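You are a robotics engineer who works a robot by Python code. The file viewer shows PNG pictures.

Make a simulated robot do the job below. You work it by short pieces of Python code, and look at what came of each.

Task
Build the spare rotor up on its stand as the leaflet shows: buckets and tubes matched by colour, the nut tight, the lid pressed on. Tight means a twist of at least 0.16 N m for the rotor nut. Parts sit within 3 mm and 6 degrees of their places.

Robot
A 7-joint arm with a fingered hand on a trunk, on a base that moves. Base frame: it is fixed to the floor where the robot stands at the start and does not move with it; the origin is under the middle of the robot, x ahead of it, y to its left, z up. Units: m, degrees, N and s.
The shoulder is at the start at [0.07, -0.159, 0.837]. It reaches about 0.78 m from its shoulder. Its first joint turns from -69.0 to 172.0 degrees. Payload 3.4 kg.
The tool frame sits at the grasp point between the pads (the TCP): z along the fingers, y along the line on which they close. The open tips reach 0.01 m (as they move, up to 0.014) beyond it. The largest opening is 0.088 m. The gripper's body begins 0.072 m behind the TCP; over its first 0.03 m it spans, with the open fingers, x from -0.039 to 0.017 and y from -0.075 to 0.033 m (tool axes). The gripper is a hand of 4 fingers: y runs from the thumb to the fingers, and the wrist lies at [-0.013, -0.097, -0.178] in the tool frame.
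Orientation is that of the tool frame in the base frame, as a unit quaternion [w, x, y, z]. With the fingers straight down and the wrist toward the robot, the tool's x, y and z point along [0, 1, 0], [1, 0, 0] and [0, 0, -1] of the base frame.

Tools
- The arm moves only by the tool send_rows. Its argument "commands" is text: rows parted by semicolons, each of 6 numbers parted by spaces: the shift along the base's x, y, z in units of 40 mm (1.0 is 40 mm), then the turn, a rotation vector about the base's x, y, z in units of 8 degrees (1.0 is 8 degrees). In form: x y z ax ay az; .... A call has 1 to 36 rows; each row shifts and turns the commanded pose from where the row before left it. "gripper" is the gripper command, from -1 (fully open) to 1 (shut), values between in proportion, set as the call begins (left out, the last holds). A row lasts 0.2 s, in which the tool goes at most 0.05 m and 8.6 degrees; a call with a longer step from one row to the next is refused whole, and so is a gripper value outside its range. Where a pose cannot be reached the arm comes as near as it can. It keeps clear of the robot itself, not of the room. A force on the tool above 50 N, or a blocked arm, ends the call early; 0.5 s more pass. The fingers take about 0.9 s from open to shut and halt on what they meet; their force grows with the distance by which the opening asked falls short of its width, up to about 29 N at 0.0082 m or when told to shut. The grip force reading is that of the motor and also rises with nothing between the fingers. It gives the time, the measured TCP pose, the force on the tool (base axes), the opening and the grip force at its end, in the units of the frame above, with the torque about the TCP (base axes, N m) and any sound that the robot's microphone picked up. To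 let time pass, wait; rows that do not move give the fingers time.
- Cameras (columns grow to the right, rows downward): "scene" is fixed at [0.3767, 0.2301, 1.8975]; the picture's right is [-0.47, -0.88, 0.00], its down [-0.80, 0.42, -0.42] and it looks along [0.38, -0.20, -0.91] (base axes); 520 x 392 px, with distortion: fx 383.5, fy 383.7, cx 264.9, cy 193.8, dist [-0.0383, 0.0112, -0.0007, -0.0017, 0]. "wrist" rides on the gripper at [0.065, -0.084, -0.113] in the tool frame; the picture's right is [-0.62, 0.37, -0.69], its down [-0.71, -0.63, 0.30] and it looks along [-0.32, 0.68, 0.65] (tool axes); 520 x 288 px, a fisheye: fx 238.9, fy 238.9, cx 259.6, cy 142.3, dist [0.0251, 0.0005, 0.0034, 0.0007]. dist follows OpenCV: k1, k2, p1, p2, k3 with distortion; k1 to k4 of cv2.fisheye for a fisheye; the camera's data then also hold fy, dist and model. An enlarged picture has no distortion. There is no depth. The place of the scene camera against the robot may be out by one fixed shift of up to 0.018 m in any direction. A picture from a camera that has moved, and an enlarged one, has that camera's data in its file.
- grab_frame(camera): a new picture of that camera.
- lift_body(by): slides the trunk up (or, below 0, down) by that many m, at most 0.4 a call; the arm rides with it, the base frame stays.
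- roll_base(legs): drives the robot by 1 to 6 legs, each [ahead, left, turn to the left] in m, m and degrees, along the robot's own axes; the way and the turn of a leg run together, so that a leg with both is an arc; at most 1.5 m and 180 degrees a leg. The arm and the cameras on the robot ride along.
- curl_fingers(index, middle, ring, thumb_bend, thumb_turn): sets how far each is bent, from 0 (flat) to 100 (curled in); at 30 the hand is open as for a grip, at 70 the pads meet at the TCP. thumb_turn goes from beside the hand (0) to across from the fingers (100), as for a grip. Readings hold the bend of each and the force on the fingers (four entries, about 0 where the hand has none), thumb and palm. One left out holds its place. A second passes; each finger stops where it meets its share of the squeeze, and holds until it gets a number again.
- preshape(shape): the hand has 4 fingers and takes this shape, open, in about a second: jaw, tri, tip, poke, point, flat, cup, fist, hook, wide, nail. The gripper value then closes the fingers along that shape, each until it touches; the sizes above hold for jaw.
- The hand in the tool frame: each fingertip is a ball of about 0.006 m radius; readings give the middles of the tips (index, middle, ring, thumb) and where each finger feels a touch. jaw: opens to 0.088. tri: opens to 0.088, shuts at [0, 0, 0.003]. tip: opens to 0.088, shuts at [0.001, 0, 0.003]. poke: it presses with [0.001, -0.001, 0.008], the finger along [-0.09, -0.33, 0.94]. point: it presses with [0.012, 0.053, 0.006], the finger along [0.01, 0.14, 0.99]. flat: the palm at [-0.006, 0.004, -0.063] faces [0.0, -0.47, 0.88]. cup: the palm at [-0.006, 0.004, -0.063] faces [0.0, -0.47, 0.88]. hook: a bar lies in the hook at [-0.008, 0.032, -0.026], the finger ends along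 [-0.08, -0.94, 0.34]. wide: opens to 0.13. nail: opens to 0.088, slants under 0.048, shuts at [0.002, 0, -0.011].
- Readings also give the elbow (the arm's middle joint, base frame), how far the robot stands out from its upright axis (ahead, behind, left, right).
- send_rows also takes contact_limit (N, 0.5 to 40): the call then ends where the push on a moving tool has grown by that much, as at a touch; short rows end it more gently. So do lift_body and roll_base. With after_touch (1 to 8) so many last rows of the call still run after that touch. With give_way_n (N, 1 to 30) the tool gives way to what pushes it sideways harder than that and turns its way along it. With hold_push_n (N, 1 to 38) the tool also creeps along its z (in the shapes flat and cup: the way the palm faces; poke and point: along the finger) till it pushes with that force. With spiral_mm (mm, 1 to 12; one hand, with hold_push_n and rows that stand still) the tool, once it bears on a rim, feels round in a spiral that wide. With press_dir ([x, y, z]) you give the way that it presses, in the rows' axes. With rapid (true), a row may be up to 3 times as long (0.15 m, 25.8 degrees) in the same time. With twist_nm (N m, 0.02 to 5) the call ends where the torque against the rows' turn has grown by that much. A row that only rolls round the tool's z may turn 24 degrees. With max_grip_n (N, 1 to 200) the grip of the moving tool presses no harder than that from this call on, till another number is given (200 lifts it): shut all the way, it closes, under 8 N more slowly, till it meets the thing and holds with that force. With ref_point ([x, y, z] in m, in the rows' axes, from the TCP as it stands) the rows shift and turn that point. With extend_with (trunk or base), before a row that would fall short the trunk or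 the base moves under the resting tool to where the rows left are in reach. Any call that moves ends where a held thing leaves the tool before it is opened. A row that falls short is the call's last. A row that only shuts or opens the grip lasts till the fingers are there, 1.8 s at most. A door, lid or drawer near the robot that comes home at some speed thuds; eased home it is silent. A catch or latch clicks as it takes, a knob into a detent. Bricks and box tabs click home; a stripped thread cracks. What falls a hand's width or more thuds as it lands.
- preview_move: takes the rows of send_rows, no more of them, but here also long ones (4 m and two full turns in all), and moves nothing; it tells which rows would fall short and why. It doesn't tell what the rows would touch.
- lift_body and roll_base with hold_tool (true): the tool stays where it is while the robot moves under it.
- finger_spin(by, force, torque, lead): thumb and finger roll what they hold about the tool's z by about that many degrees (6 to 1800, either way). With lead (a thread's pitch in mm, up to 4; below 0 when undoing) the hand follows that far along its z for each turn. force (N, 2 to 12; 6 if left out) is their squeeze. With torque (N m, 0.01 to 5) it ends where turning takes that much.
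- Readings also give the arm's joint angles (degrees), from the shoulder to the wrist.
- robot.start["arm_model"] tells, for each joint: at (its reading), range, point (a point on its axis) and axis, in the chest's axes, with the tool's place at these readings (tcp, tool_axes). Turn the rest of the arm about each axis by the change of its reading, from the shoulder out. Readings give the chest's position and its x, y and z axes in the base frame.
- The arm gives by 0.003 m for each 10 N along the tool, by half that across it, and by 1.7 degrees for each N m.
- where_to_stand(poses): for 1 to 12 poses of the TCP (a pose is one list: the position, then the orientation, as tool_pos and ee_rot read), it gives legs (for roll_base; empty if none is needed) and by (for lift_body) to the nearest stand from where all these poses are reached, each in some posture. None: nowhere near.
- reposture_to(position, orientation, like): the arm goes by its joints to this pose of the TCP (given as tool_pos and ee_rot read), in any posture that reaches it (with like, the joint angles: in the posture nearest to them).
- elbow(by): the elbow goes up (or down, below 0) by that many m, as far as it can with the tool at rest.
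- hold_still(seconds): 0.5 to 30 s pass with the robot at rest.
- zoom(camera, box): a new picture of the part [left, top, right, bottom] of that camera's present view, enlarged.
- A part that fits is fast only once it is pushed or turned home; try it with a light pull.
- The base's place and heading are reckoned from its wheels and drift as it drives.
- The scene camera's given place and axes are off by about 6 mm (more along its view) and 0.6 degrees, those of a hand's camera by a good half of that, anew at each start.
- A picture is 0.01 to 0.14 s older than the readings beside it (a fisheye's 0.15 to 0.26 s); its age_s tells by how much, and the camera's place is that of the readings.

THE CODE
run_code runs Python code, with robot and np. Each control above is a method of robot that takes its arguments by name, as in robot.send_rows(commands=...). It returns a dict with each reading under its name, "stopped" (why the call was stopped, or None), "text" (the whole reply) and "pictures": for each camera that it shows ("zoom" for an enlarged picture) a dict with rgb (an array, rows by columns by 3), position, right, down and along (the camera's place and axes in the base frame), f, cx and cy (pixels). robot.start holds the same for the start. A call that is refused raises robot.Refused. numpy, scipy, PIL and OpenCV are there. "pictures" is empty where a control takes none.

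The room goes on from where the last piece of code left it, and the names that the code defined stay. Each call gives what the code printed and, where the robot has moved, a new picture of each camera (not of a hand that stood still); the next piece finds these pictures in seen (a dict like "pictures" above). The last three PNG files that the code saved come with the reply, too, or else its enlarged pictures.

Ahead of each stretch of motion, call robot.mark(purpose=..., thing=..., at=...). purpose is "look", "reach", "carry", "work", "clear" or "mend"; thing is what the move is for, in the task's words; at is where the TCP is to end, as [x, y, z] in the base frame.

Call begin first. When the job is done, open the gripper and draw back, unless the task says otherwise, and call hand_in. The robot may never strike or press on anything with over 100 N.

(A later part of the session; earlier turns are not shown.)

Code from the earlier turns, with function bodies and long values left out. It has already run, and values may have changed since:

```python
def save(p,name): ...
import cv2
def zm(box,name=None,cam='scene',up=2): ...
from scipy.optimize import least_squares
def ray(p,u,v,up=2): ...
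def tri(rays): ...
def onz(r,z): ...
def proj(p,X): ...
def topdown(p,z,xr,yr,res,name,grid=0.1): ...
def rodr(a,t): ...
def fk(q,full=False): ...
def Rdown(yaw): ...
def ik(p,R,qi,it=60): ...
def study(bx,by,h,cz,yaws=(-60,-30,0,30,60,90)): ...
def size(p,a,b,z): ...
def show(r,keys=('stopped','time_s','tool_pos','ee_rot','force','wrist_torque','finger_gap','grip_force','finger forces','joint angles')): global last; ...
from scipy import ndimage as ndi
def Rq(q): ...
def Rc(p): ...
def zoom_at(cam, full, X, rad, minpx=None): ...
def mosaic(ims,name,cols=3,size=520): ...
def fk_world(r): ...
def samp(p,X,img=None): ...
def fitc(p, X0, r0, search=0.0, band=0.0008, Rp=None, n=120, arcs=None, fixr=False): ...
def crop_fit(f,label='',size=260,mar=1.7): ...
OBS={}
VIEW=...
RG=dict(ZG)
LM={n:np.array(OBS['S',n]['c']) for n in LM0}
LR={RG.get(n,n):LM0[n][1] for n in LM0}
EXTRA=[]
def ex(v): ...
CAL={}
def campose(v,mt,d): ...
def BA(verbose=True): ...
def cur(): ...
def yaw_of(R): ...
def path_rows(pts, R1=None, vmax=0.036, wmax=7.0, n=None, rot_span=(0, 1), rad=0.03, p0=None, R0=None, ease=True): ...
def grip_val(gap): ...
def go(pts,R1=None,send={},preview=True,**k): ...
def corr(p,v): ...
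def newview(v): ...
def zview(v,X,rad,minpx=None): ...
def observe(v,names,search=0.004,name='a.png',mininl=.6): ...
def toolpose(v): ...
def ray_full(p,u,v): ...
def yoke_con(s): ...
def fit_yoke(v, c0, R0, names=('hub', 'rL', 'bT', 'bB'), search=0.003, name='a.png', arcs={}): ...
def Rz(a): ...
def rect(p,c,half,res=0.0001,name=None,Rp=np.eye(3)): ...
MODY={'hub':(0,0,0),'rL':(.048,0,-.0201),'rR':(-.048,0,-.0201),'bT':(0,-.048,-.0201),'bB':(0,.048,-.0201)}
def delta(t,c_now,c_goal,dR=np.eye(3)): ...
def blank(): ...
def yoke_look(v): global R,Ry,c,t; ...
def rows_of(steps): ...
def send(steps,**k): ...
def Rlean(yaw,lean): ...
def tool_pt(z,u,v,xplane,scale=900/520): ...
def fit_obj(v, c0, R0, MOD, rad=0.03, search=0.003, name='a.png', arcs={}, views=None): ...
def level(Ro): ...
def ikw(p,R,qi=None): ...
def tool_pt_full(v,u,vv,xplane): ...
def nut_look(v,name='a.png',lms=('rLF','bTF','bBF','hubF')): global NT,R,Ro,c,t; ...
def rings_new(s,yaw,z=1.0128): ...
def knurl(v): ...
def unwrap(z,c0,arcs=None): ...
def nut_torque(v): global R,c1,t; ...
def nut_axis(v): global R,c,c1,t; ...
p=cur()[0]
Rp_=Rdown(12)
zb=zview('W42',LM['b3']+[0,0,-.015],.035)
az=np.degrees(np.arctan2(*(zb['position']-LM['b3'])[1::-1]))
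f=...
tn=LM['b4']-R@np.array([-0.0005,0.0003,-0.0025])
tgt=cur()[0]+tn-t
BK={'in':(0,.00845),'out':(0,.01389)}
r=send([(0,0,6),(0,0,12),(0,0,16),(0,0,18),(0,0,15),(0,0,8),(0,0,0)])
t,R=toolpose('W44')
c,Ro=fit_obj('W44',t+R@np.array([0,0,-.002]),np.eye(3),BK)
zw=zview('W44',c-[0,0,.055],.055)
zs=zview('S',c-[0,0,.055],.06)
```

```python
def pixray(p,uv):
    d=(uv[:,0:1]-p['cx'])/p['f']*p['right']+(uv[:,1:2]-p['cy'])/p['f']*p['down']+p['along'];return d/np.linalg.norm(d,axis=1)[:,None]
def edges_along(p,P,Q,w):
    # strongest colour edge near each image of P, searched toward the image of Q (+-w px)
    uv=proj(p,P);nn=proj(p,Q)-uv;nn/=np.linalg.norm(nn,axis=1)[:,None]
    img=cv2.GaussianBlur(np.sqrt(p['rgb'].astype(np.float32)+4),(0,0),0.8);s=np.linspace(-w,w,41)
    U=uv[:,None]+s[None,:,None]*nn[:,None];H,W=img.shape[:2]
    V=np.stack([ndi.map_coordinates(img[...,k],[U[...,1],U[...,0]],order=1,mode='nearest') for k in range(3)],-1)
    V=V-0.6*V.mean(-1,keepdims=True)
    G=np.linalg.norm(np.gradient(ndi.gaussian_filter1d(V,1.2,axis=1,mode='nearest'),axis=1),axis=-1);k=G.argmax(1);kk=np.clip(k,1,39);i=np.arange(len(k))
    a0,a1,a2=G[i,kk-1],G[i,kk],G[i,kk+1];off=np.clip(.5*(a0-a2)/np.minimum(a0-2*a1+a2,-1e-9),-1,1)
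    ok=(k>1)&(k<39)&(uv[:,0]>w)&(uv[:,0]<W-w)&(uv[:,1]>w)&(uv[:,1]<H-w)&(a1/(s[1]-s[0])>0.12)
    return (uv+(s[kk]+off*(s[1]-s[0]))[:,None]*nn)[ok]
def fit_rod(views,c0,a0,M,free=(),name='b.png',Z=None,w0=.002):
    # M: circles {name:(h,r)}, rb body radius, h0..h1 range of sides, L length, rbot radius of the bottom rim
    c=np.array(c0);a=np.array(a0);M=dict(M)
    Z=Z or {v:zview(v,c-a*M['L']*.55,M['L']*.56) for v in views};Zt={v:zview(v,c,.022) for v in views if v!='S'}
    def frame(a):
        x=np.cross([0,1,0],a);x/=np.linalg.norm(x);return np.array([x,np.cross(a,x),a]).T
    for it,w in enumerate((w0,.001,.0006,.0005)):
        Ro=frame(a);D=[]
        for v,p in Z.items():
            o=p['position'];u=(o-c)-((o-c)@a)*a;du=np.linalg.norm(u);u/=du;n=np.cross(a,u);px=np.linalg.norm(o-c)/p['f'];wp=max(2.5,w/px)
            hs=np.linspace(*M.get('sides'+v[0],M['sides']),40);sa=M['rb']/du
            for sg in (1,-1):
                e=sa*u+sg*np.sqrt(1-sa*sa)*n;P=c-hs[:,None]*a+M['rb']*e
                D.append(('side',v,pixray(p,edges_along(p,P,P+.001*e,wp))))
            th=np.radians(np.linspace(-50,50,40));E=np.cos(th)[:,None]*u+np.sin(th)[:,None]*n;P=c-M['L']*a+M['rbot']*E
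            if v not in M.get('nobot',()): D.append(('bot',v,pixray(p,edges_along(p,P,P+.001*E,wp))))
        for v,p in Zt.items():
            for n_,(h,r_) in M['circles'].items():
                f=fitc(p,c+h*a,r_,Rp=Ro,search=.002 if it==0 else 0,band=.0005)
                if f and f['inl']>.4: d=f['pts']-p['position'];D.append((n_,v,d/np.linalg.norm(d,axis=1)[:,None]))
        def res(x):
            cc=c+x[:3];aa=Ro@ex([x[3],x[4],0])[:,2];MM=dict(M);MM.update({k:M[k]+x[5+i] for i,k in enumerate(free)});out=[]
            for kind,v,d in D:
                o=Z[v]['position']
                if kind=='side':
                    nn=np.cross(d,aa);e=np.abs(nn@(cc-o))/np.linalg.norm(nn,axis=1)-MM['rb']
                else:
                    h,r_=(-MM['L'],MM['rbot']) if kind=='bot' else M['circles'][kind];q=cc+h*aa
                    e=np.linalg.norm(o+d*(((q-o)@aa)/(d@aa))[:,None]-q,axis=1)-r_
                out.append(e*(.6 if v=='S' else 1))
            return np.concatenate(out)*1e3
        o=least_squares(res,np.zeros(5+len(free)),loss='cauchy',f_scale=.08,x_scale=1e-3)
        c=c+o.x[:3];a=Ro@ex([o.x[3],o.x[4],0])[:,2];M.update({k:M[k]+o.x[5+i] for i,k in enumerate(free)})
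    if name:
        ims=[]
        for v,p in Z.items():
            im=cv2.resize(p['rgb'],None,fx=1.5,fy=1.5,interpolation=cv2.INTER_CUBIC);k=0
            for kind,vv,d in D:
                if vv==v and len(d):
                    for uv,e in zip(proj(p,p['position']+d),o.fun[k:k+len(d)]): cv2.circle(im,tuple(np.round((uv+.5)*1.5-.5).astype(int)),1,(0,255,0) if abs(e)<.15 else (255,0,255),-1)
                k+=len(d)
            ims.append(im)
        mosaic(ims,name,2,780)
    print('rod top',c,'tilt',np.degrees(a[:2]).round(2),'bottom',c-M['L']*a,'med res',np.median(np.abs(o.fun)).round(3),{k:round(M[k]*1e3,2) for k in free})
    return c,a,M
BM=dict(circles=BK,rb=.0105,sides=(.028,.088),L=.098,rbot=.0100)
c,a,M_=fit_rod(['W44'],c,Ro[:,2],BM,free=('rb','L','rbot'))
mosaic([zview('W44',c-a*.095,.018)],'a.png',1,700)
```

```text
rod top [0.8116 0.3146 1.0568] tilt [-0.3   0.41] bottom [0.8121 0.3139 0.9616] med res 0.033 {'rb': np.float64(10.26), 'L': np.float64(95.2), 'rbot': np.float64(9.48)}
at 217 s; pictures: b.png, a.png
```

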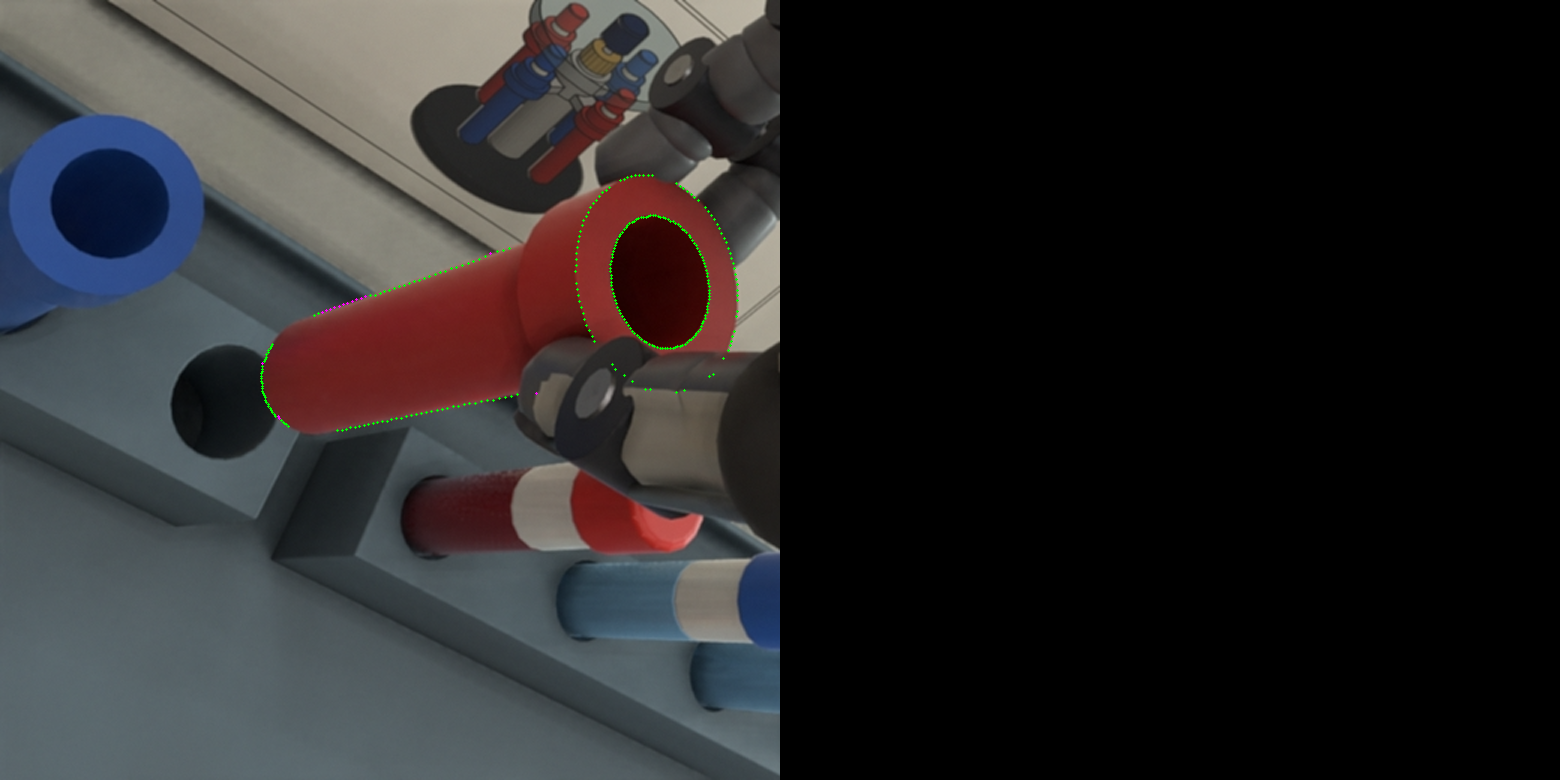

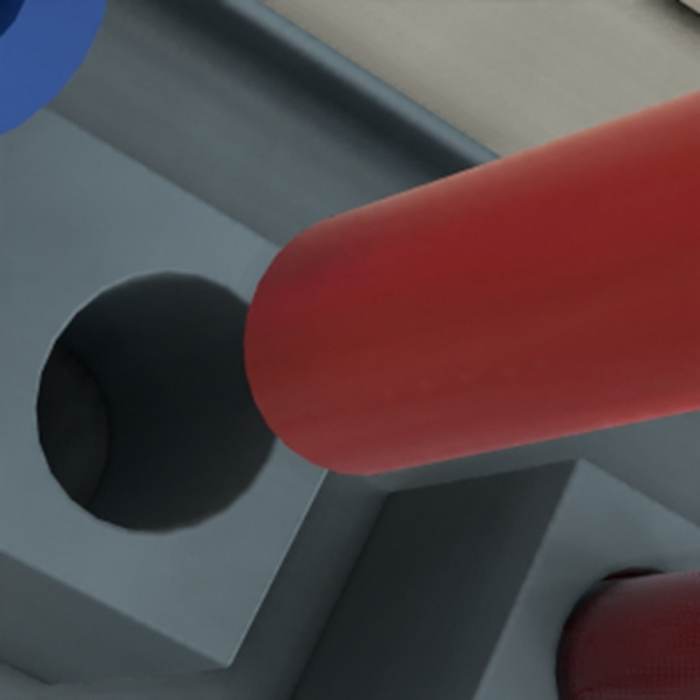

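```python
BM.update(rb=.01026,L=.0952,rbot=.00948)
def lev_a(a):
    v=np.cross(a,[0,0,1.]);s=np.linalg.norm(v);return ex(v/s*np.arcsin(s)) if s>1e-9 else np.eye(3)
HT=(R.T@(c-t),R.T@a)
def carry_rod(goal,yaw,via,M,thing,hover=.012,rad=.035):
    R1=lev_a(cur()[1]@HT[1])@cur()[1];R1=Rz(yaw-yaw_of(R1))@R1
    tgt=np.array(goal)+[0,0,M['L']+hover]-R1@HT[0]
    robot.mark(purpose='carry',thing=thing,at=tgt.round(4).tolist())
    pts=[np.array(v,float) for v in via[:-1]]+[np.array([tgt[0],tgt[1],via[-1]]),tgt]
    rows=path_rows(pts,R1,vmax=.038,rad=rad,rot_span=(.08,.85))
    pv=robot.preview_move(commands=rows)
    if 'every row is in reach' not in pv['text']: print(pv['text']);raise RuntimeError
    r=show(robot.send_rows(commands=rows+'; 0 0 0 0 0 0'));print('miss',((np.array(r['tool_pos'])-tgt)*1e3).round(1),r['fingertips'])
def rod_look(v,goal,M,lms,views=None,free=()):
    global t,R,c,a,HT,off
    newview(v);observe(v,lms,search=.003,name='a.png',mininl=.55);BA(False);print('view',(CAL[v][:3]*1e3).round(1))
    t,R=toolpose(v);c,a,M_=fit_rod([v]+(views or []),t+R@HT[0],R@HT[1],M,free=free);HT=(R.T@(c-t),R.T@a)
    off=c-M_['L']*a-np.array(goal);print('top in tool',(HT[0]*1e3).round(1),'bottom - goal',(off*1e3).round(2),'top - goal',((c-goal)*1e3).round(2))
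carry_rod(LM['rRG'],-5,[[0.812,0.305,1.15],1.172],BM,'red bucket')
rod_look('W45',LM['rRG'],BM,['rLG','bTG','bBG','stud'])
mosaic([zview('W45',LM['rRG']+[0,0,.02],.05),zview('S',LM['rRG']+[0,0,.04],.07)],'c.png',2,780)
```

```text
stopped=None; time_s=221.9; tool_pos=[0.9315, -0.2159, 1.0968]; ee_rot=[-0.004, 0.739, 0.674, 0.004]; force=[-1.0, -0.1, -0.5]; wrist_torque=[-0.02, 0.01, 0.01]; finger_gap=0.0179; grip_force=10.3; finger forces=[5.8, 5.3, 0.1, 0.0, 10.2, 0.0]; joint angles=[145.6, 83.3, 43.1, 74.2, 79.5, 65.1, -156.5]
miss [ 0.  -1.8 -0.1] [[0.008, 0.0139, 0.0032], [-0.0071, 0.0168, 0.0022], [-0.0206, -0.0033, -0.0554], [0.0017, -0.018, 0.0026]]
given mount [  65.3  -83.2 -110.5] cam-tool world [ 0.3 -0.2 -0.5] fk-tool [-0.9  1.1  0.5]
cost 51.6 n 175 mount [0.1 1.1 0.7] [-0.15  0.03 -0.31]
view [-0.3  0.6 -0.4]
rod top [ 0.9312 -0.2146  1.0989] tilt [-0.02 -0.93] bottom [ 0.9312 -0.213   1.0037] med res 0.03 {}
top in tool [ 0.7 -0.  -2.5] bottom - goal [ 0.12  1.14 11.3 ] top - goal [  0.08  -0.41 106.49]
at 222 s; pictures: scene, wrist, a.png, b.png, c.png
```

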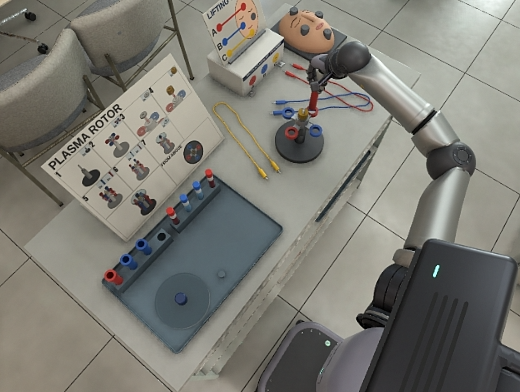

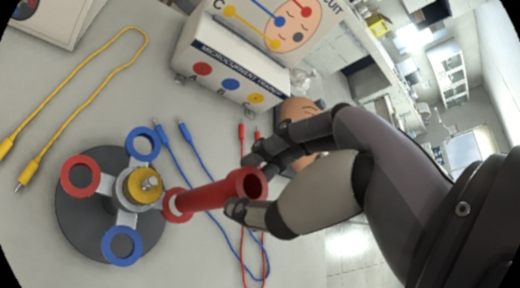

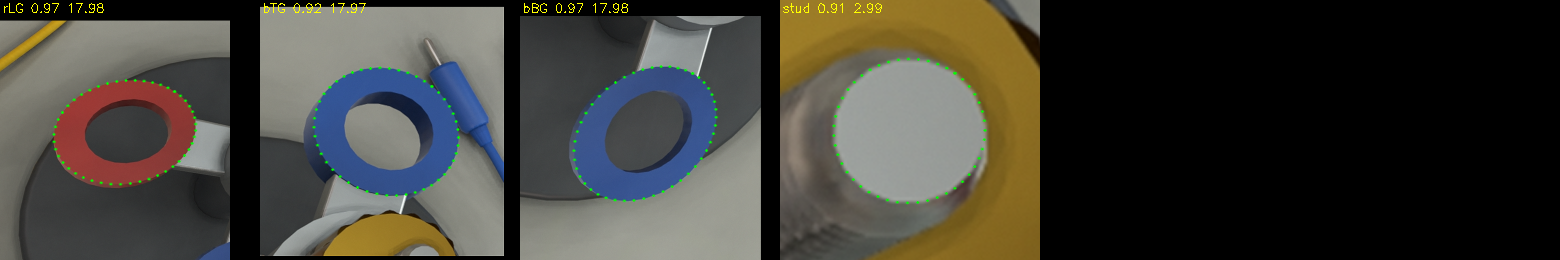

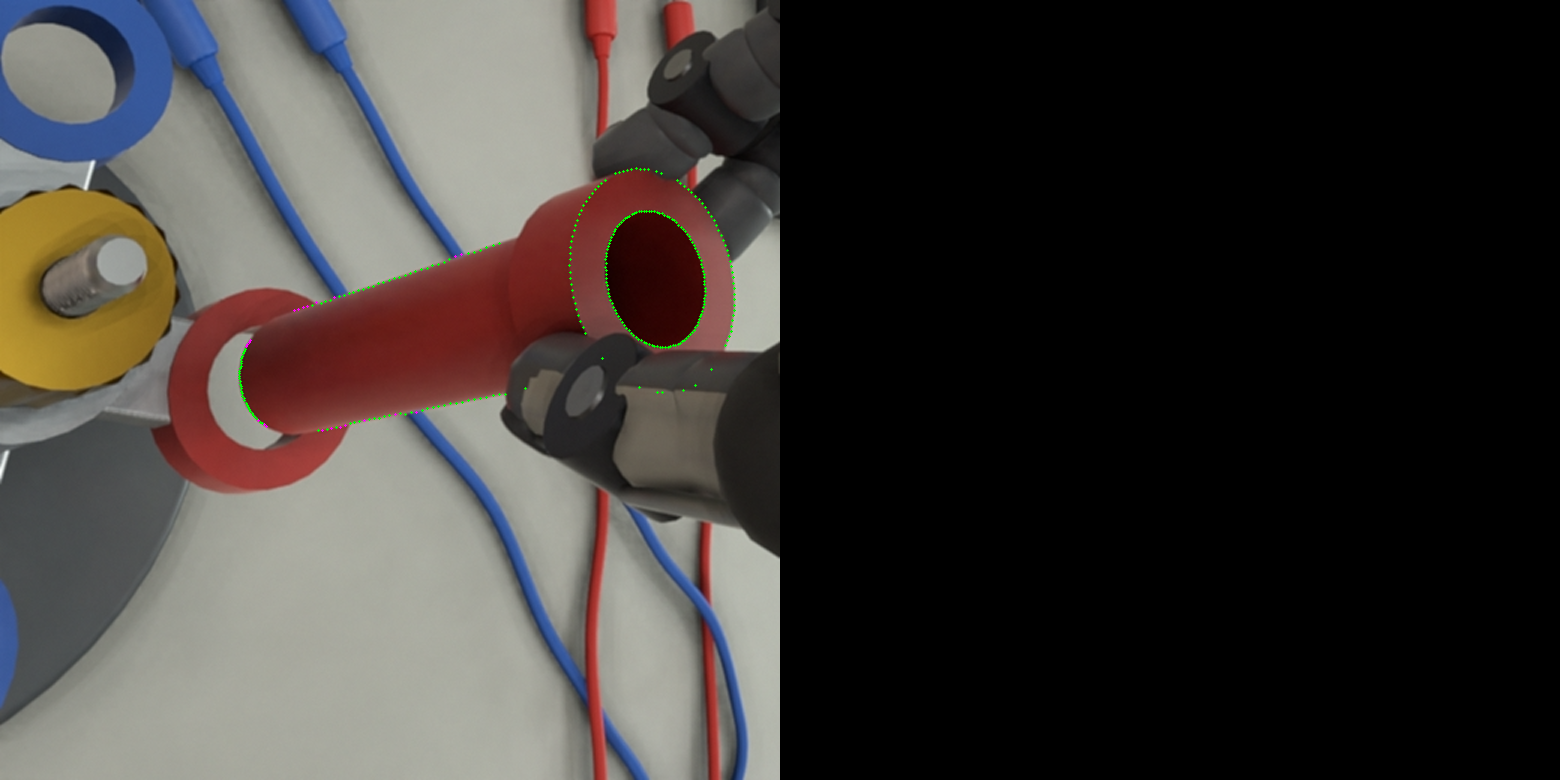

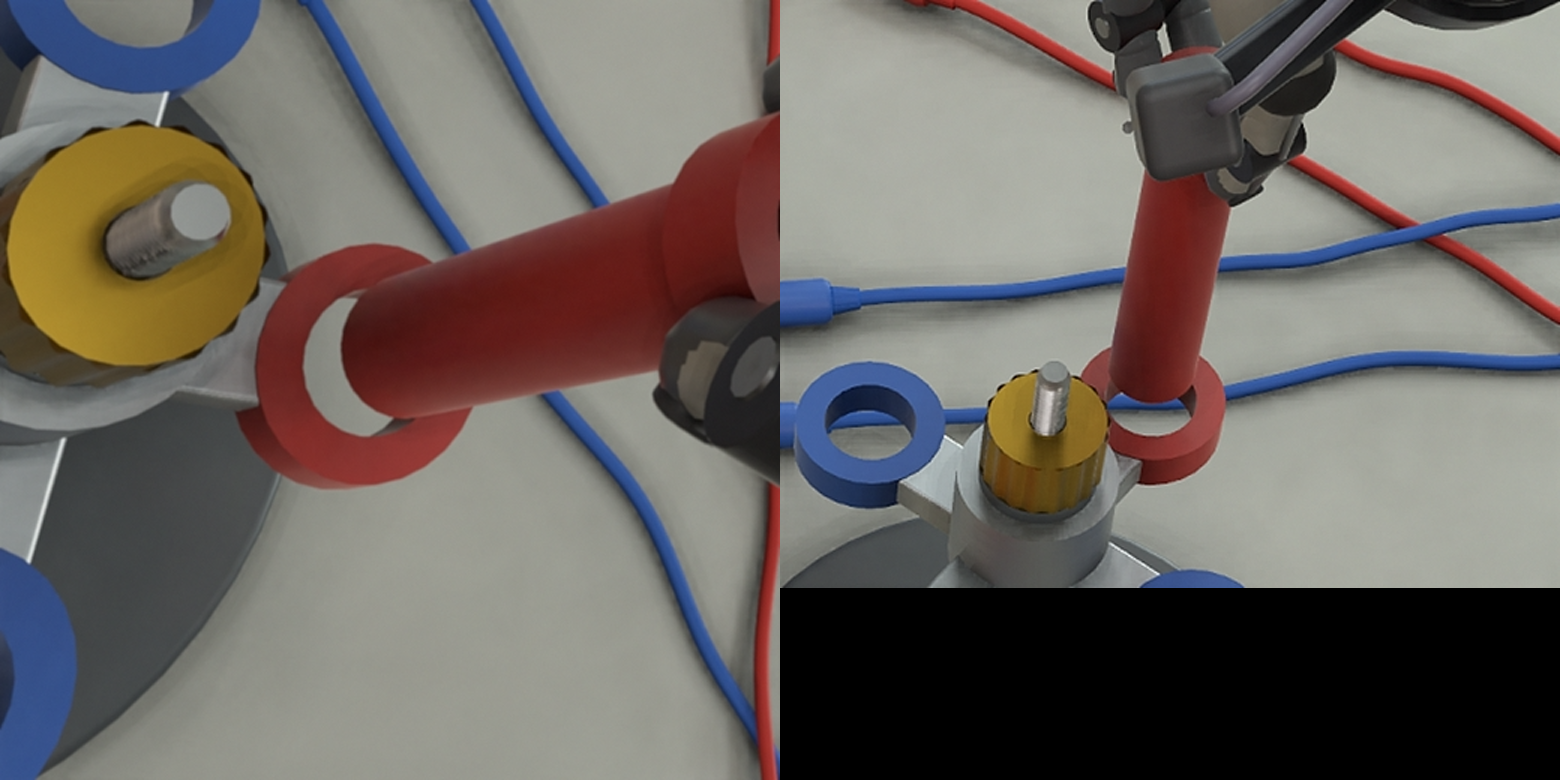

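```python
c2,a2,M2=fit_rod(['W45','S'],c,a,dict(BM,sidesS=(.04,.088)),free=('L','rbot'));print((c2-M2['L']*a2-LM['rRG'])*1e3)
```

```text
rod top [ 0.9314 -0.2147  1.0987] tilt [-0.17 -0.86] bottom [ 0.9317 -0.2133  1.0037] med res 0.035 {'L': np.float64(95.01), 'rbot': np.float64(9.93)}
[ 0.4804  0.8624 11.204 ]
at 222 s; pictures: b.png
```

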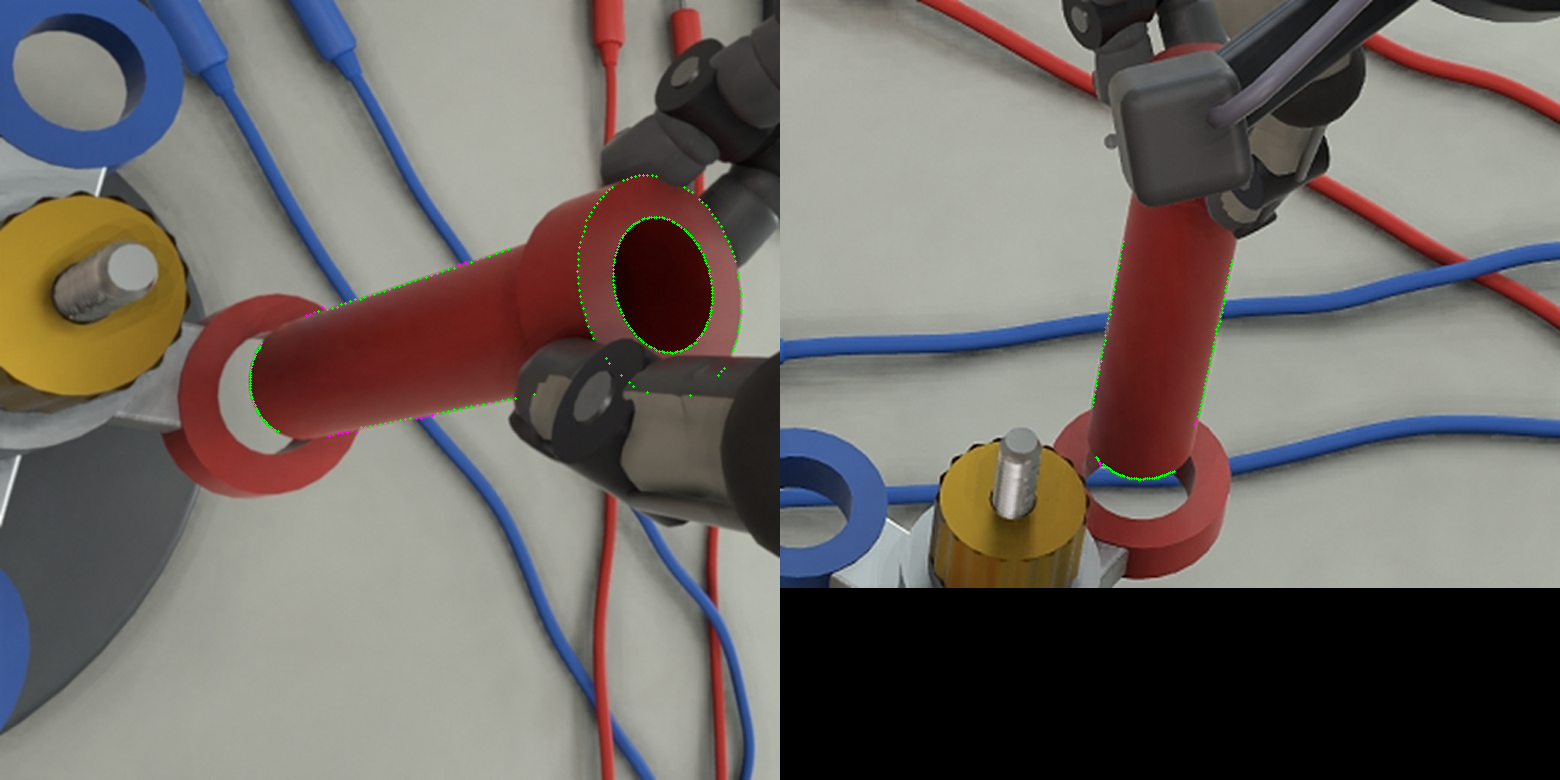

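```python
BM.update(L=.0950,rbot=.00993,sidesS=(.04,.088))
robot.mark(purpose='carry',thing='red bucket',at=(cur()[0]+[-.0004,-.0008,-.007]).round(4).tolist())
r=send([(-0.2,-0.4,-3.5),(-0.2,-0.4,-3.5),(0,0,0)],contact_limit=3)
rod_look('W46',LM['rRG'],BM,['rLG','bTG','bBG','stud'],views=['S'])
```

```text
stopped=None; time_s=222.7; tool_pos=[0.9308, -0.2148, 1.09]; ee_rot=[-0.004, 0.738, 0.675, 0.005]; force=[0.0, -0.4, -0.3]; wrist_torque=[0.01, 0.01, 0.01]; finger_gap=0.0179; grip_force=9.7; finger forces=[5.8, 5.3, 0.0, 0.1, 10.2, 0.0]; joint angles=[145.4, 83.9, 42.9, 74.8, 79.1, 64.5, -156.1]
  moved mm [-0.7  1.1 -6.8] yaw -5.1 ['touch: [[0.0072, 0.0113, 0.0019], [-0.0049, 0.0126, 0.0031], -, [-0.0001, -0.0135, 0.004]]', "joints allow a turn about the tool's z of: [100.0, -10.0]"]
given mount [  64.4  -83.7 -111.8] cam-tool world [-0.3 -1.1  0.7] fk-tool [-0.7  0.2  2. ]
cost 53.1 n 179 mount [0.  1.1 0.6] [-0.14  0.03 -0.31]
view [-0.1 -0.4  1.3]
rod top [ 0.9309 -0.2149  1.0934] tilt [-0.27 -1.09] bottom [ 0.9313 -0.2131  0.9985] med res 0.05 {}
top in tool [ 0.3  0.2 -2.1] bottom - goal [0.15 1.04 5.99] top - goal [ -0.3   -0.76 100.98]
at 223 s; pictures: scene, wrist, a.png, b.png
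```

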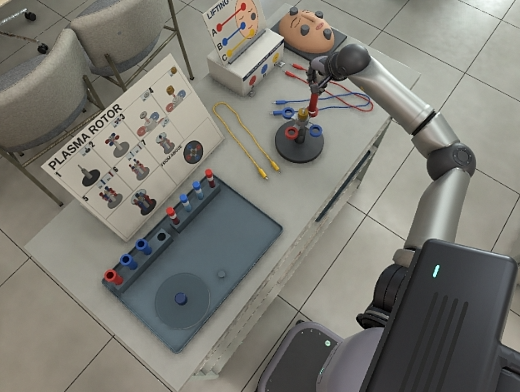

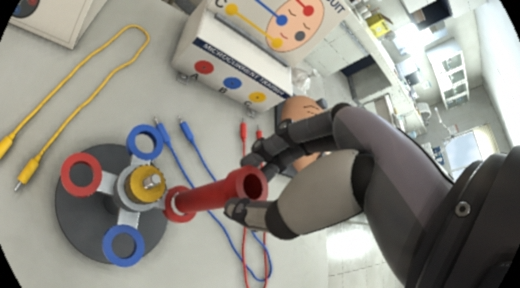

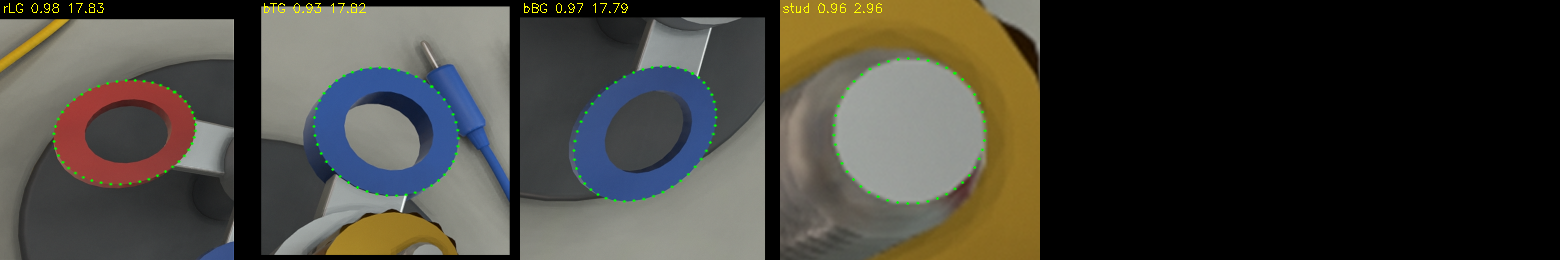

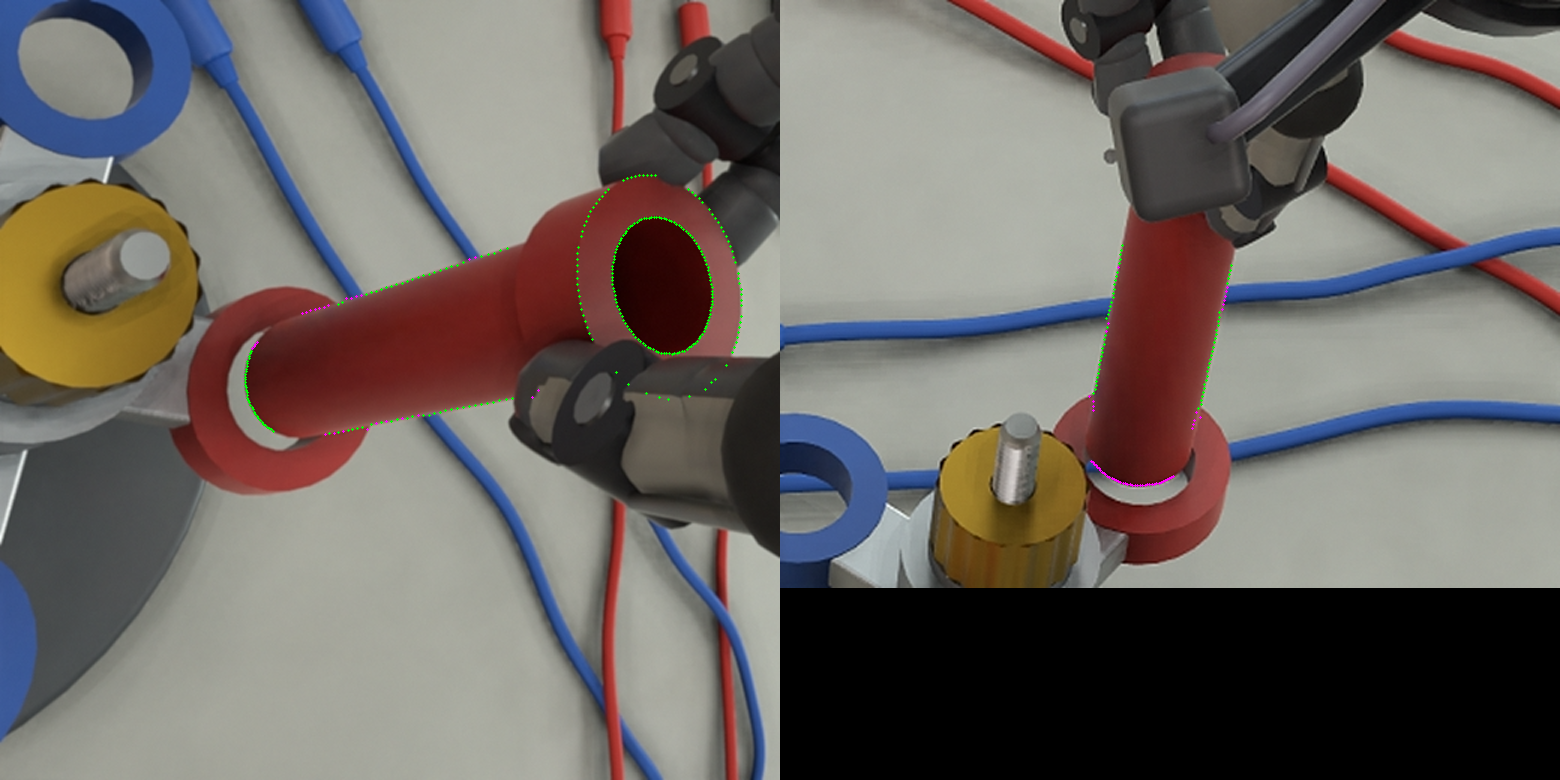

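```python
def insert_rod(goal,M,seat_top,thing,limit=3,gain=1.0,extra=1.5):
    # bottom over the mouth first, then down while the top comes onto the axis
    ob=off*1e3;ot=(c-goal)*1e3;depth=ot[2]-seat_top*1e3
    steps=[(-gain*ob[0],-gain*ob[1],-1.5),(0,0,-2.5)];done=4
    while done<ob[2]+6: steps.append((0,0,-3));done+=3
    rest=depth+extra-done;n=int(np.ceil(rest/5));dx=(ob-ot)[:2]*min(1,rest/(M['L']*1e3))
    steps+=[(dx[0]/n,dx[1]/n,-rest/n)]*n
    robot.mark(purpose='carry',thing=thing,at=(cur()[0]+[-ot[0]/1e3,-ot[1]/1e3,-depth/1e3]).round(4).tolist())
    return send(steps,contact_limit=limit)
r=insert_rod(LM['rRG'],BM,.012,'red bucket');print(r['fingertips'])
def top_look(v,goal,circ,lms):
    global t,R,c,a
    newview(v);observe(v,lms,search=.003,name='a.png',mininl=.55);BA(False)
    t,R=toolpose(v);c,Ro=fit_obj(v,t+R@HT[0],np.eye(3),circ,name='b.png');a=Ro[:,2];print('top in tool',(R.T@(c-t)*1e3).round(1),'top - goal',((c-goal)*1e3).round(2))
top_look('W47',LM['rRG'],BK,['rLG','bTG','bBG','stud'])
```

```text
stopped=stopped in row 21: the force on the tool changed by as much as was asked; the commanded pose now lies on the row's line, as far along as the tool got; time_s=227.9; tool_pos=[0.93, -0.2151, 1.0012]; ee_rot=[-0.004, 0.738, 0.675, 0.005]; force=[0.7, 0.8, -0.7]; wrist_torque=[-0.01, 0.0, -0.02]; finger_gap=0.0189; grip_force=9.9; finger forces=[6.4, 5.2, 0.1, 0.0, 10.6, 0.1]; joint angles=[137.5, 86.0, 36.7, 76.9, 77.9, 51.0, -151.4]
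  moved mm [ -0.8  -0.3 -88.8] yaw -5.1 ['touch: [[0.0069, 0.0123, 0.0038], [-0.0049, 0.0134, 0.0024], -, [0.0005, -0.0137, 0.0036]]', "joints allow a turn about the tool's z of: [100.0, -10.0]", "stopped in row 21: the force on the tool changed by as much as was asked; the commanded pose now lies on the row's line, as far along as the tool got"]
[[0.0081, 0.015, 0.0041], [-0.0079, 0.0157, 0.0021], [-0.0206, -0.0033, -0.0554], [0.0017, -0.018, 0.0026]]
given mount [  66.3  -84.1 -112.7] cam-tool world [-0.5  0.8  1.7] fk-tool [-0.1  0.2  2.3]
cost 73.1 n 183 mount [-0.   1.   0.6] [-0.14  0.04 -0.34]
object [ 0.9307 -0.2145  1.0046] tilt [ 0.43 -0.56] med res 0.025 {('W47', 'in'): np.float64(8.44), ('W47', 'out'): np.float64(13.9)}
top in tool [ 0.6  0.  -2.8] top - goal [-0.47 -0.4  12.18]
at 228 s; pictures: scene, wrist, a.png, b.png
```

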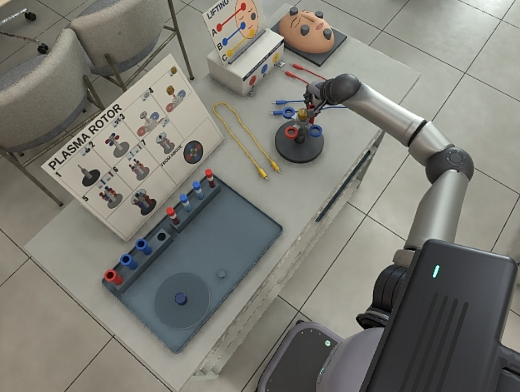

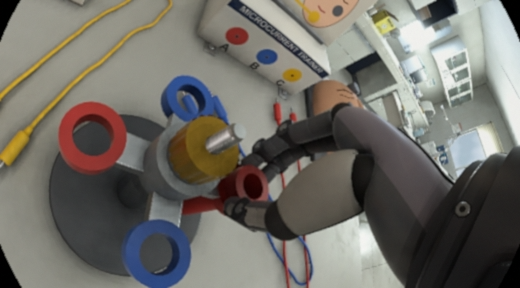

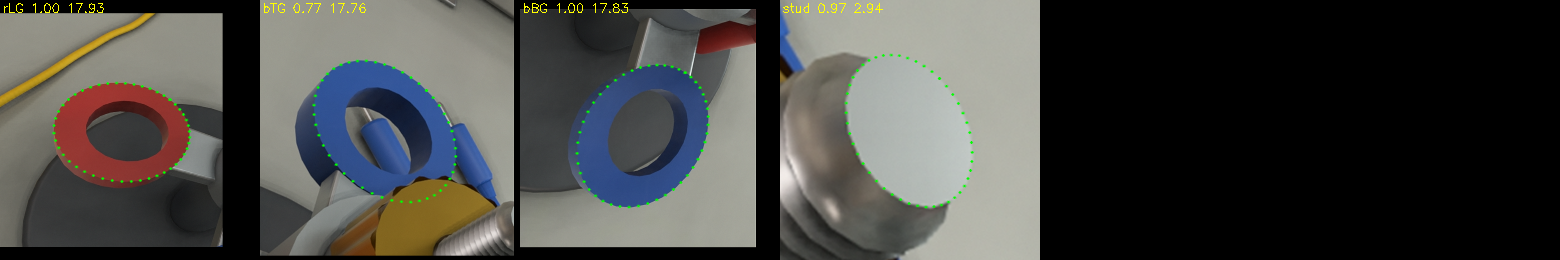

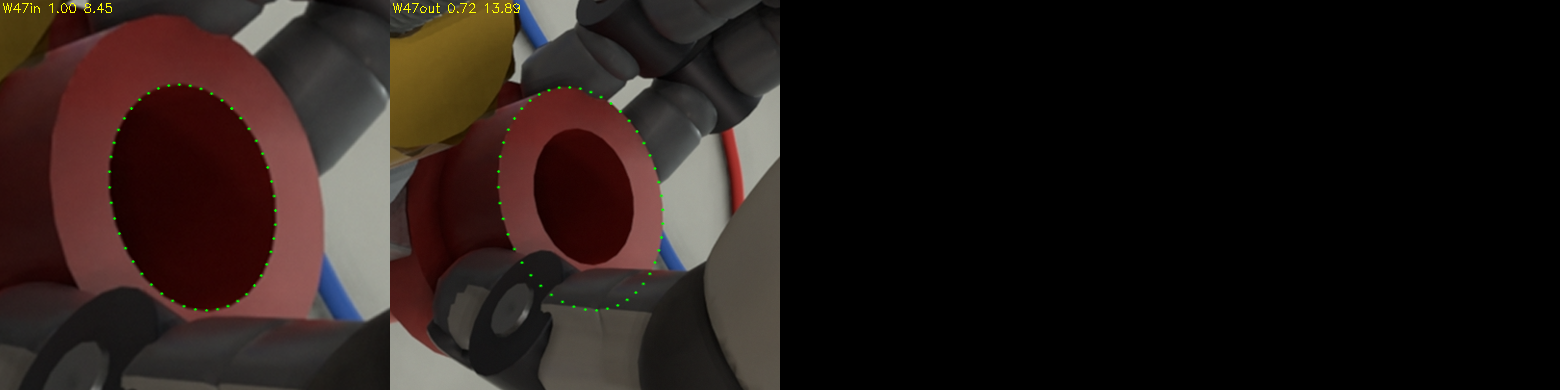

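```python
LM['studG']=LM['stud'].copy();RG['studG']='stud'
for v in ('W45','W46','W47'):
    if (v,'stud') in OBS: OBS[v,'studG']=OBS.pop((v,'stud'))
nv=[47]
def nextv(): nv[0]+=1;return 'W%d'%nv[0]
def release_and_reach(done,n,yaw,thing,gap=.039,lean=0,up=.10,lms=None,open_gap=None):
    global t,R
    p=cur()[0]
    robot.mark(purpose='clear',thing=done,at=(p+[0,0,.07]).round(4).tolist())
    r=send([(0,0,0)],gripper=grip_val(open_gap or gap))
    tgt=LM[n]+[0,0,0.022];R1=Rlean(yaw,lean)
    robot.mark(purpose='reach',thing=thing,at=tgt.round(4).tolist())
    zt=max(p[2]+up,1.10)
    rows=path_rows([[p[0],p[1],zt],[tgt[0]-.004,tgt[1]-.01,tgt[2]+.065],tgt],R1,vmax=.04,rad=.04,rot_span=(.12,.86))
    pv=robot.preview_move(commands=rows)
    if 'every row is in reach' not in pv['text']: print(pv['text']);raise RuntimeError
    r=show(robot.send_rows(commands=rows+'; 0 0 0 0 0 0',gripper=grip_val(gap)));print('miss',((np.array(r['tool_pos'])-tgt)*1e3).round(1),r['fingertips'])
    v=nextv();newview(v);observe(v,lms,search=.004,name='a.png');BA(False)
    t,R=toolpose(v);print(v,'seen',[k[1] for k in OBS if k[0]==v],'part in tool',(R.T@(LM[n]-t)*1e3).round(1),'view',(CAL[v][:3]*1e3).round(1));return v
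v=release_and_reach('red bucket','b3',6,'blue bucket',lms=['b1','b2','b3'])
zm([268,95,340,165],'b.png')
```

```text
stopped=None; time_s=229.5; tool_pos=[0.9301, -0.2152, 1.0012]; ee_rot=[-0.004, 0.738, 0.675, 0.005]; force=[1.2, -0.9, 0.2]; wrist_torque=[-0.02, -0.02, 0.0]; finger_gap=0.0379; grip_force=0.0; finger forces=[0.0, 0.0, 0.0, 0.0, 0.0, 0.1]; joint angles=[137.5, 86.0, 36.7, 76.9, 77.9, 51.0, -151.4]
  moved mm [ 0.1 -0.1  0. ] yaw -5.1 ['mean force: [-0.1, 0.17, 0.05]', "joints allow a turn about the tool's z of: [100.0, -10.0]"]
stopped=None; time_s=234.2; tool_pos=[0.7954, 0.3617, 1.0043]; ee_rot=[-0.002, 0.671, 0.741, 0.001]; force=[0.2, 0.9, 0.1]; wrist_torque=[0.02, -0.01, 0.0]; finger_gap=0.0379; grip_force=0.1; finger forces=[0.0, 0.1, 0.0, 0.0, 0.0, 0.0]; joint angles=[110.2, 5.6, 54.7, 69.1, 82.7, 62.8, -90.3]
miss [ 1.9  2.  -0.1] [[0.0075, 0.0261, 0.0038], [-0.0067, 0.0251, 0.0027], [-0.0214, -0.0059, -0.0454], [0.0001, -0.0265, 0.0031]]
given mount [  66.   -84.2 -111.9] cam-tool world [-0.7  0.4  0.9] fk-tool [-0.4  1.1  0.8]
cost 72.7 n 186 mount [0.  0.9 0.6] [-0.15  0.03 -0.34]
W48 seen ['b1', 'b2', 'b3'] part in tool [-1.3 -1.4 22.6] view [-0.6 -0.5  0.7]
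at 234 s; pictures: scene, wrist, a.png, b.png
```

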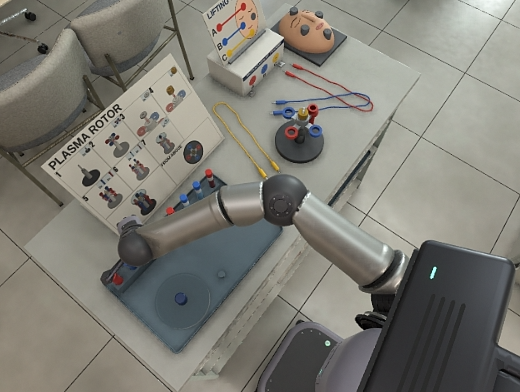

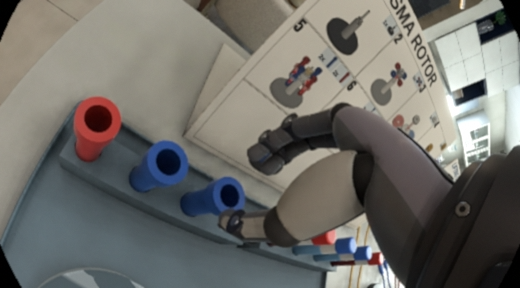

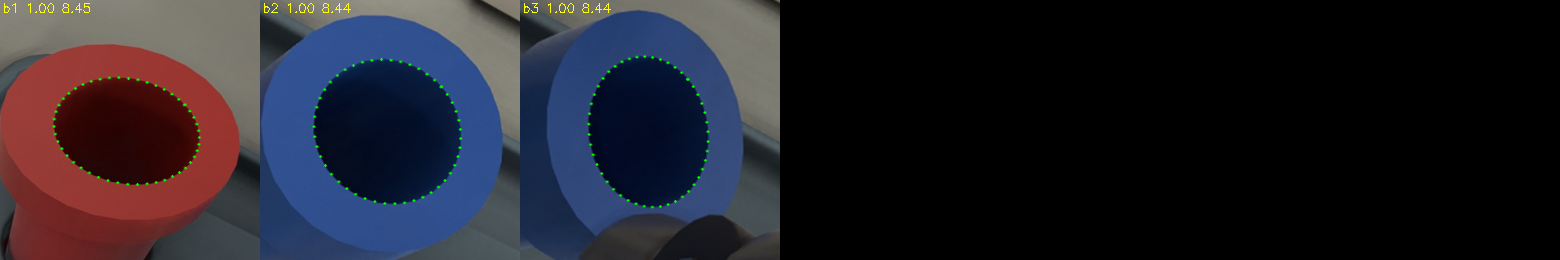

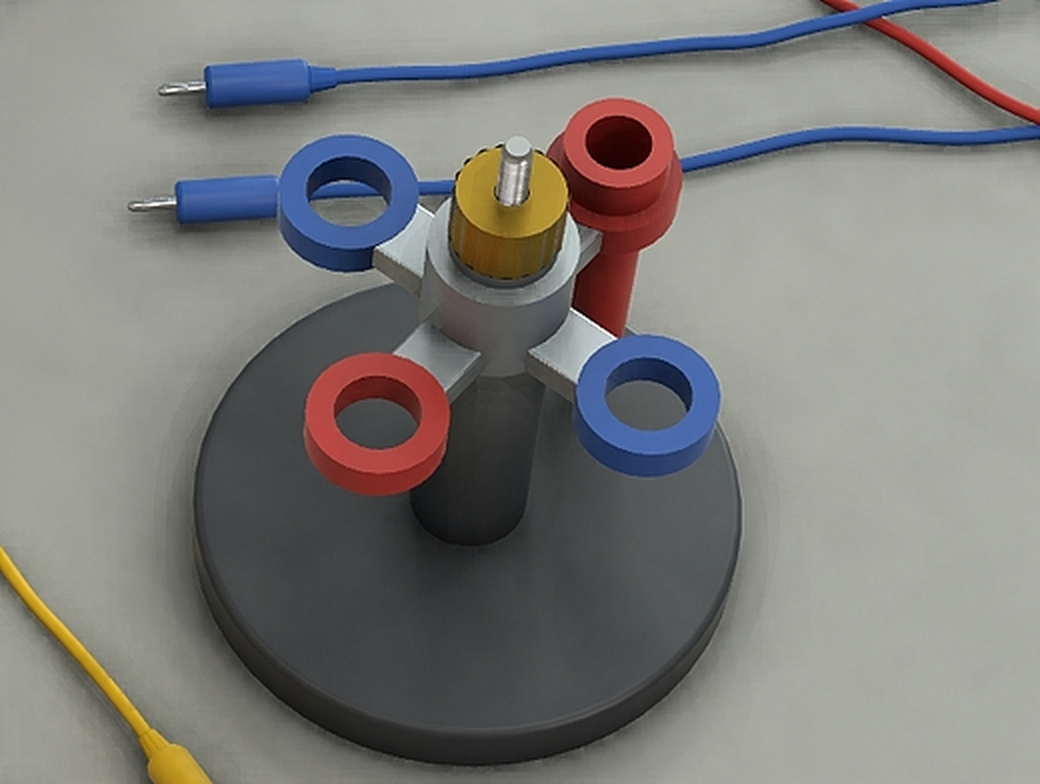

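```python
for k in [k for k in OBS if k[0]=='W47']: OBS.pop(k)
VIEW.pop('W47');CAL.pop('W47');BA(False)
def yoke_scene(names=('rL','bB','bT')):
    P={}
    for n in names:
        X=YK['c']+Rz(YK['yaw'])@MODY[n];f=fitc(zview('S',X,.028),X,.018,search=.003)
        if f and f['inl']>.55: P[n]=f['c']
    def res(x): return np.concatenate([(P[n]-([x[0],x[1],YK['c'][2]]+Rz(x[2])@MODY[n]))[:2] for n in P])*1e3
    o=least_squares(res,[*YK['c'][:2],YK['yaw']],x_scale=[1e-3,1e-3,1]);YK['c']=np.array([o.x[0],o.x[1],YK['c'][2]]);YK['yaw']=o.x[2]
    print('yoke in scene',YK['c'],'yaw %.2f'%YK['yaw'],list(P),'res',np.abs(o.fun).max().round(2))
YK=dict(c=np.array([0.9130,-0.1697,LM['rLG'][2]+.0201]),yaw=112.1);yoke_scene()
def ring(n): return YK['c']+Rz(YK['yaw'])@MODY[n]
def descend_grip(n,thing,M,lms,depth=.0025,force=10,lift=75):
    global t,R,c,a,HT
    tn=LM[n]-R@np.array([0.0,0.0,-depth]);tgt=cur()[0]+tn-t
    robot.mark(purpose='reach',thing=thing,at=tgt.round(4).tolist())
    r=go([tgt],None,n=4,send=dict(contact_limit=4))
    v=nextv();newview(v);observe(v,lms,search=.003,name=None);BA(False)
    t,R=toolpose(v);e=R.T@(LM[n]-t)*1e3;print('part in tool',e.round(1))
    assert r['stopped'] is None and (v,n) in OBS and np.abs(e[:2]).max()<2.5
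    dd=R@(e-[0,0,-depth*1e3]);dd=np.where(np.abs(dd)>.7,dd*.8,0)
    r=send([dd,(0,0,0),(0,0,0),(0,0,0)],gripper=1,max_grip_n=force);print(r['fingertips'])
    assert r['grip_force']>1
    robot.mark(purpose='carry',thing=thing,at=(cur()[0]+[0,0,lift/1e3]).round(4).tolist())
    r=send([(0,0,lift*k/75) for k in (6,12,16,18,15,8,0)]);print(r['fingertips'])
    v=nextv();newview(v);t,R=toolpose(v)
    c,a,_=fit_rod([v],t+R@np.array([0,0,-depth]),np.array([0,0,1.]),M);HT=(R.T@(c-t),R.T@a);print('top in tool',(HT[0]*1e3).round(1));return v
t,R=toolpose('W48')
descend_grip('b3','blue bucket',BM,['b1','b2','b3'])
```

```text
cost 53.5 n 182 mount [0.1 1.  0.6] [-0.14  0.04 -0.31]
yoke in scene [ 0.9129 -0.1699  1.0125] yaw 111.02 ['rL', 'bB', 'bT'] res 0.07
stopped=None; time_s=235.9; tool_pos=[0.7949, 0.3606, 0.9788]; ee_rot=[-0.002, 0.67, 0.742, 0.001]; force=[0.2, 0.0, 0.2]; wrist_torque=[0.0, 0.04, -0.02]; finger_gap=0.0379; grip_force=0.2; finger forces=[0.1, 0.0, 0.0, 0.0, 0.1, 0.1]; joint angles=[108.0, 5.2, 53.1, 69.4, 80.7, 60.9, -87.9]
  rows 4 miss mm [ 0.8  0.3 -0.3] yaw 5.8 tilt [-0.09  0.24] ["joints allow a turn about the tool's z of: [40.0, -60.0]"]
given mount [  67.   -84.9 -112. ] cam-tool world [-1.6  1.3  1. ] fk-tool [-0.7  0.2  0.9]
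cost 54.3 n 185 mount [0.1 0.8 0.6] [-0.14  0.04 -0.3 ]
part in tool [ 0.2 -0.8 -3.6]
stopped=None; time_s=237.3; tool_pos=[0.7937, 0.3613, 0.9802]; ee_rot=[-0.002, 0.67, 0.742, 0.0]; force=[-0.3, 0.2, 0.4]; wrist_torque=[0.01, -0.01, -0.05]; finger_gap=0.0197; grip_force=9.7; finger forces=[5.6, 4.7, 0.0, 0.0, 9.3, 0.1]; joint angles=[108.1, 5.2, 53.2, 69.5, 80.7, 61.1, -87.8]
  moved mm [-1.2  0.7  1.4] yaw 5.8 ['mean force: [0.04, -0.09, 0.37]', 'touch: [[0.0045, 0.0113, 0.0039], [-0.0061, 0.0129, 0.0026], -, [0.0001, -0.0141, 0.0022]]', "joints allow a turn about the tool's z of: [40.0, -60.0]"]
[[0.0067, 0.0142, 0.0039], [-0.0072, 0.0162, 0.0035], [-0.0209, -0.0062, -0.0499], [0.0004, -0.0175, 0.0023]]
stopped=None; time_s=239.0; tool_pos=[0.793, 0.3581, 1.0559]; ee_rot=[-0.002, 0.67, 0.742, 0.001]; force=[0.4, -0.5, -0.8]; wrist_torque=[0.01, 0.02, -0.02]; finger_gap=0.0183; grip_force=9.8; finger forces=[5.4, 4.6, 0.0, 0.0, 9.6, 0.0]; joint angles=[115.2, 7.0, 57.4, 69.6, 86.5, 66.7, -94.6]
  moved mm [-0.7 -3.2 75.7] yaw 5.8 ['touch: [[0.0065, 0.0112, 0.0045], [-0.0063, 0.0133, 0.0025], -, [0.0006, -0.0147, 0.0036]]', "joints allow a turn about the tool's z of: [40.0, -60.0]"]
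[[0.0082, 0.0145, 0.0037], [-0.0072, 0.0162, 0.0035], [-0.0212, -0.0035, -0.0553], [0.0004, -0.0175, 0.0023]]
given mount [  66.8  -83.1 -112.6] cam-tool world [0.2 1.3 1.6] fk-tool [0.6 1.8 0.8]
rod top [0.7925 0.3575 1.0585] tilt [0.11 0.32] bottom [0.7923 0.3569 0.9635] med res 0.034 {}
top in tool [-0.6 -0.6 -2.6]
at 239 s; pictures: scene, wrist, b.png
```

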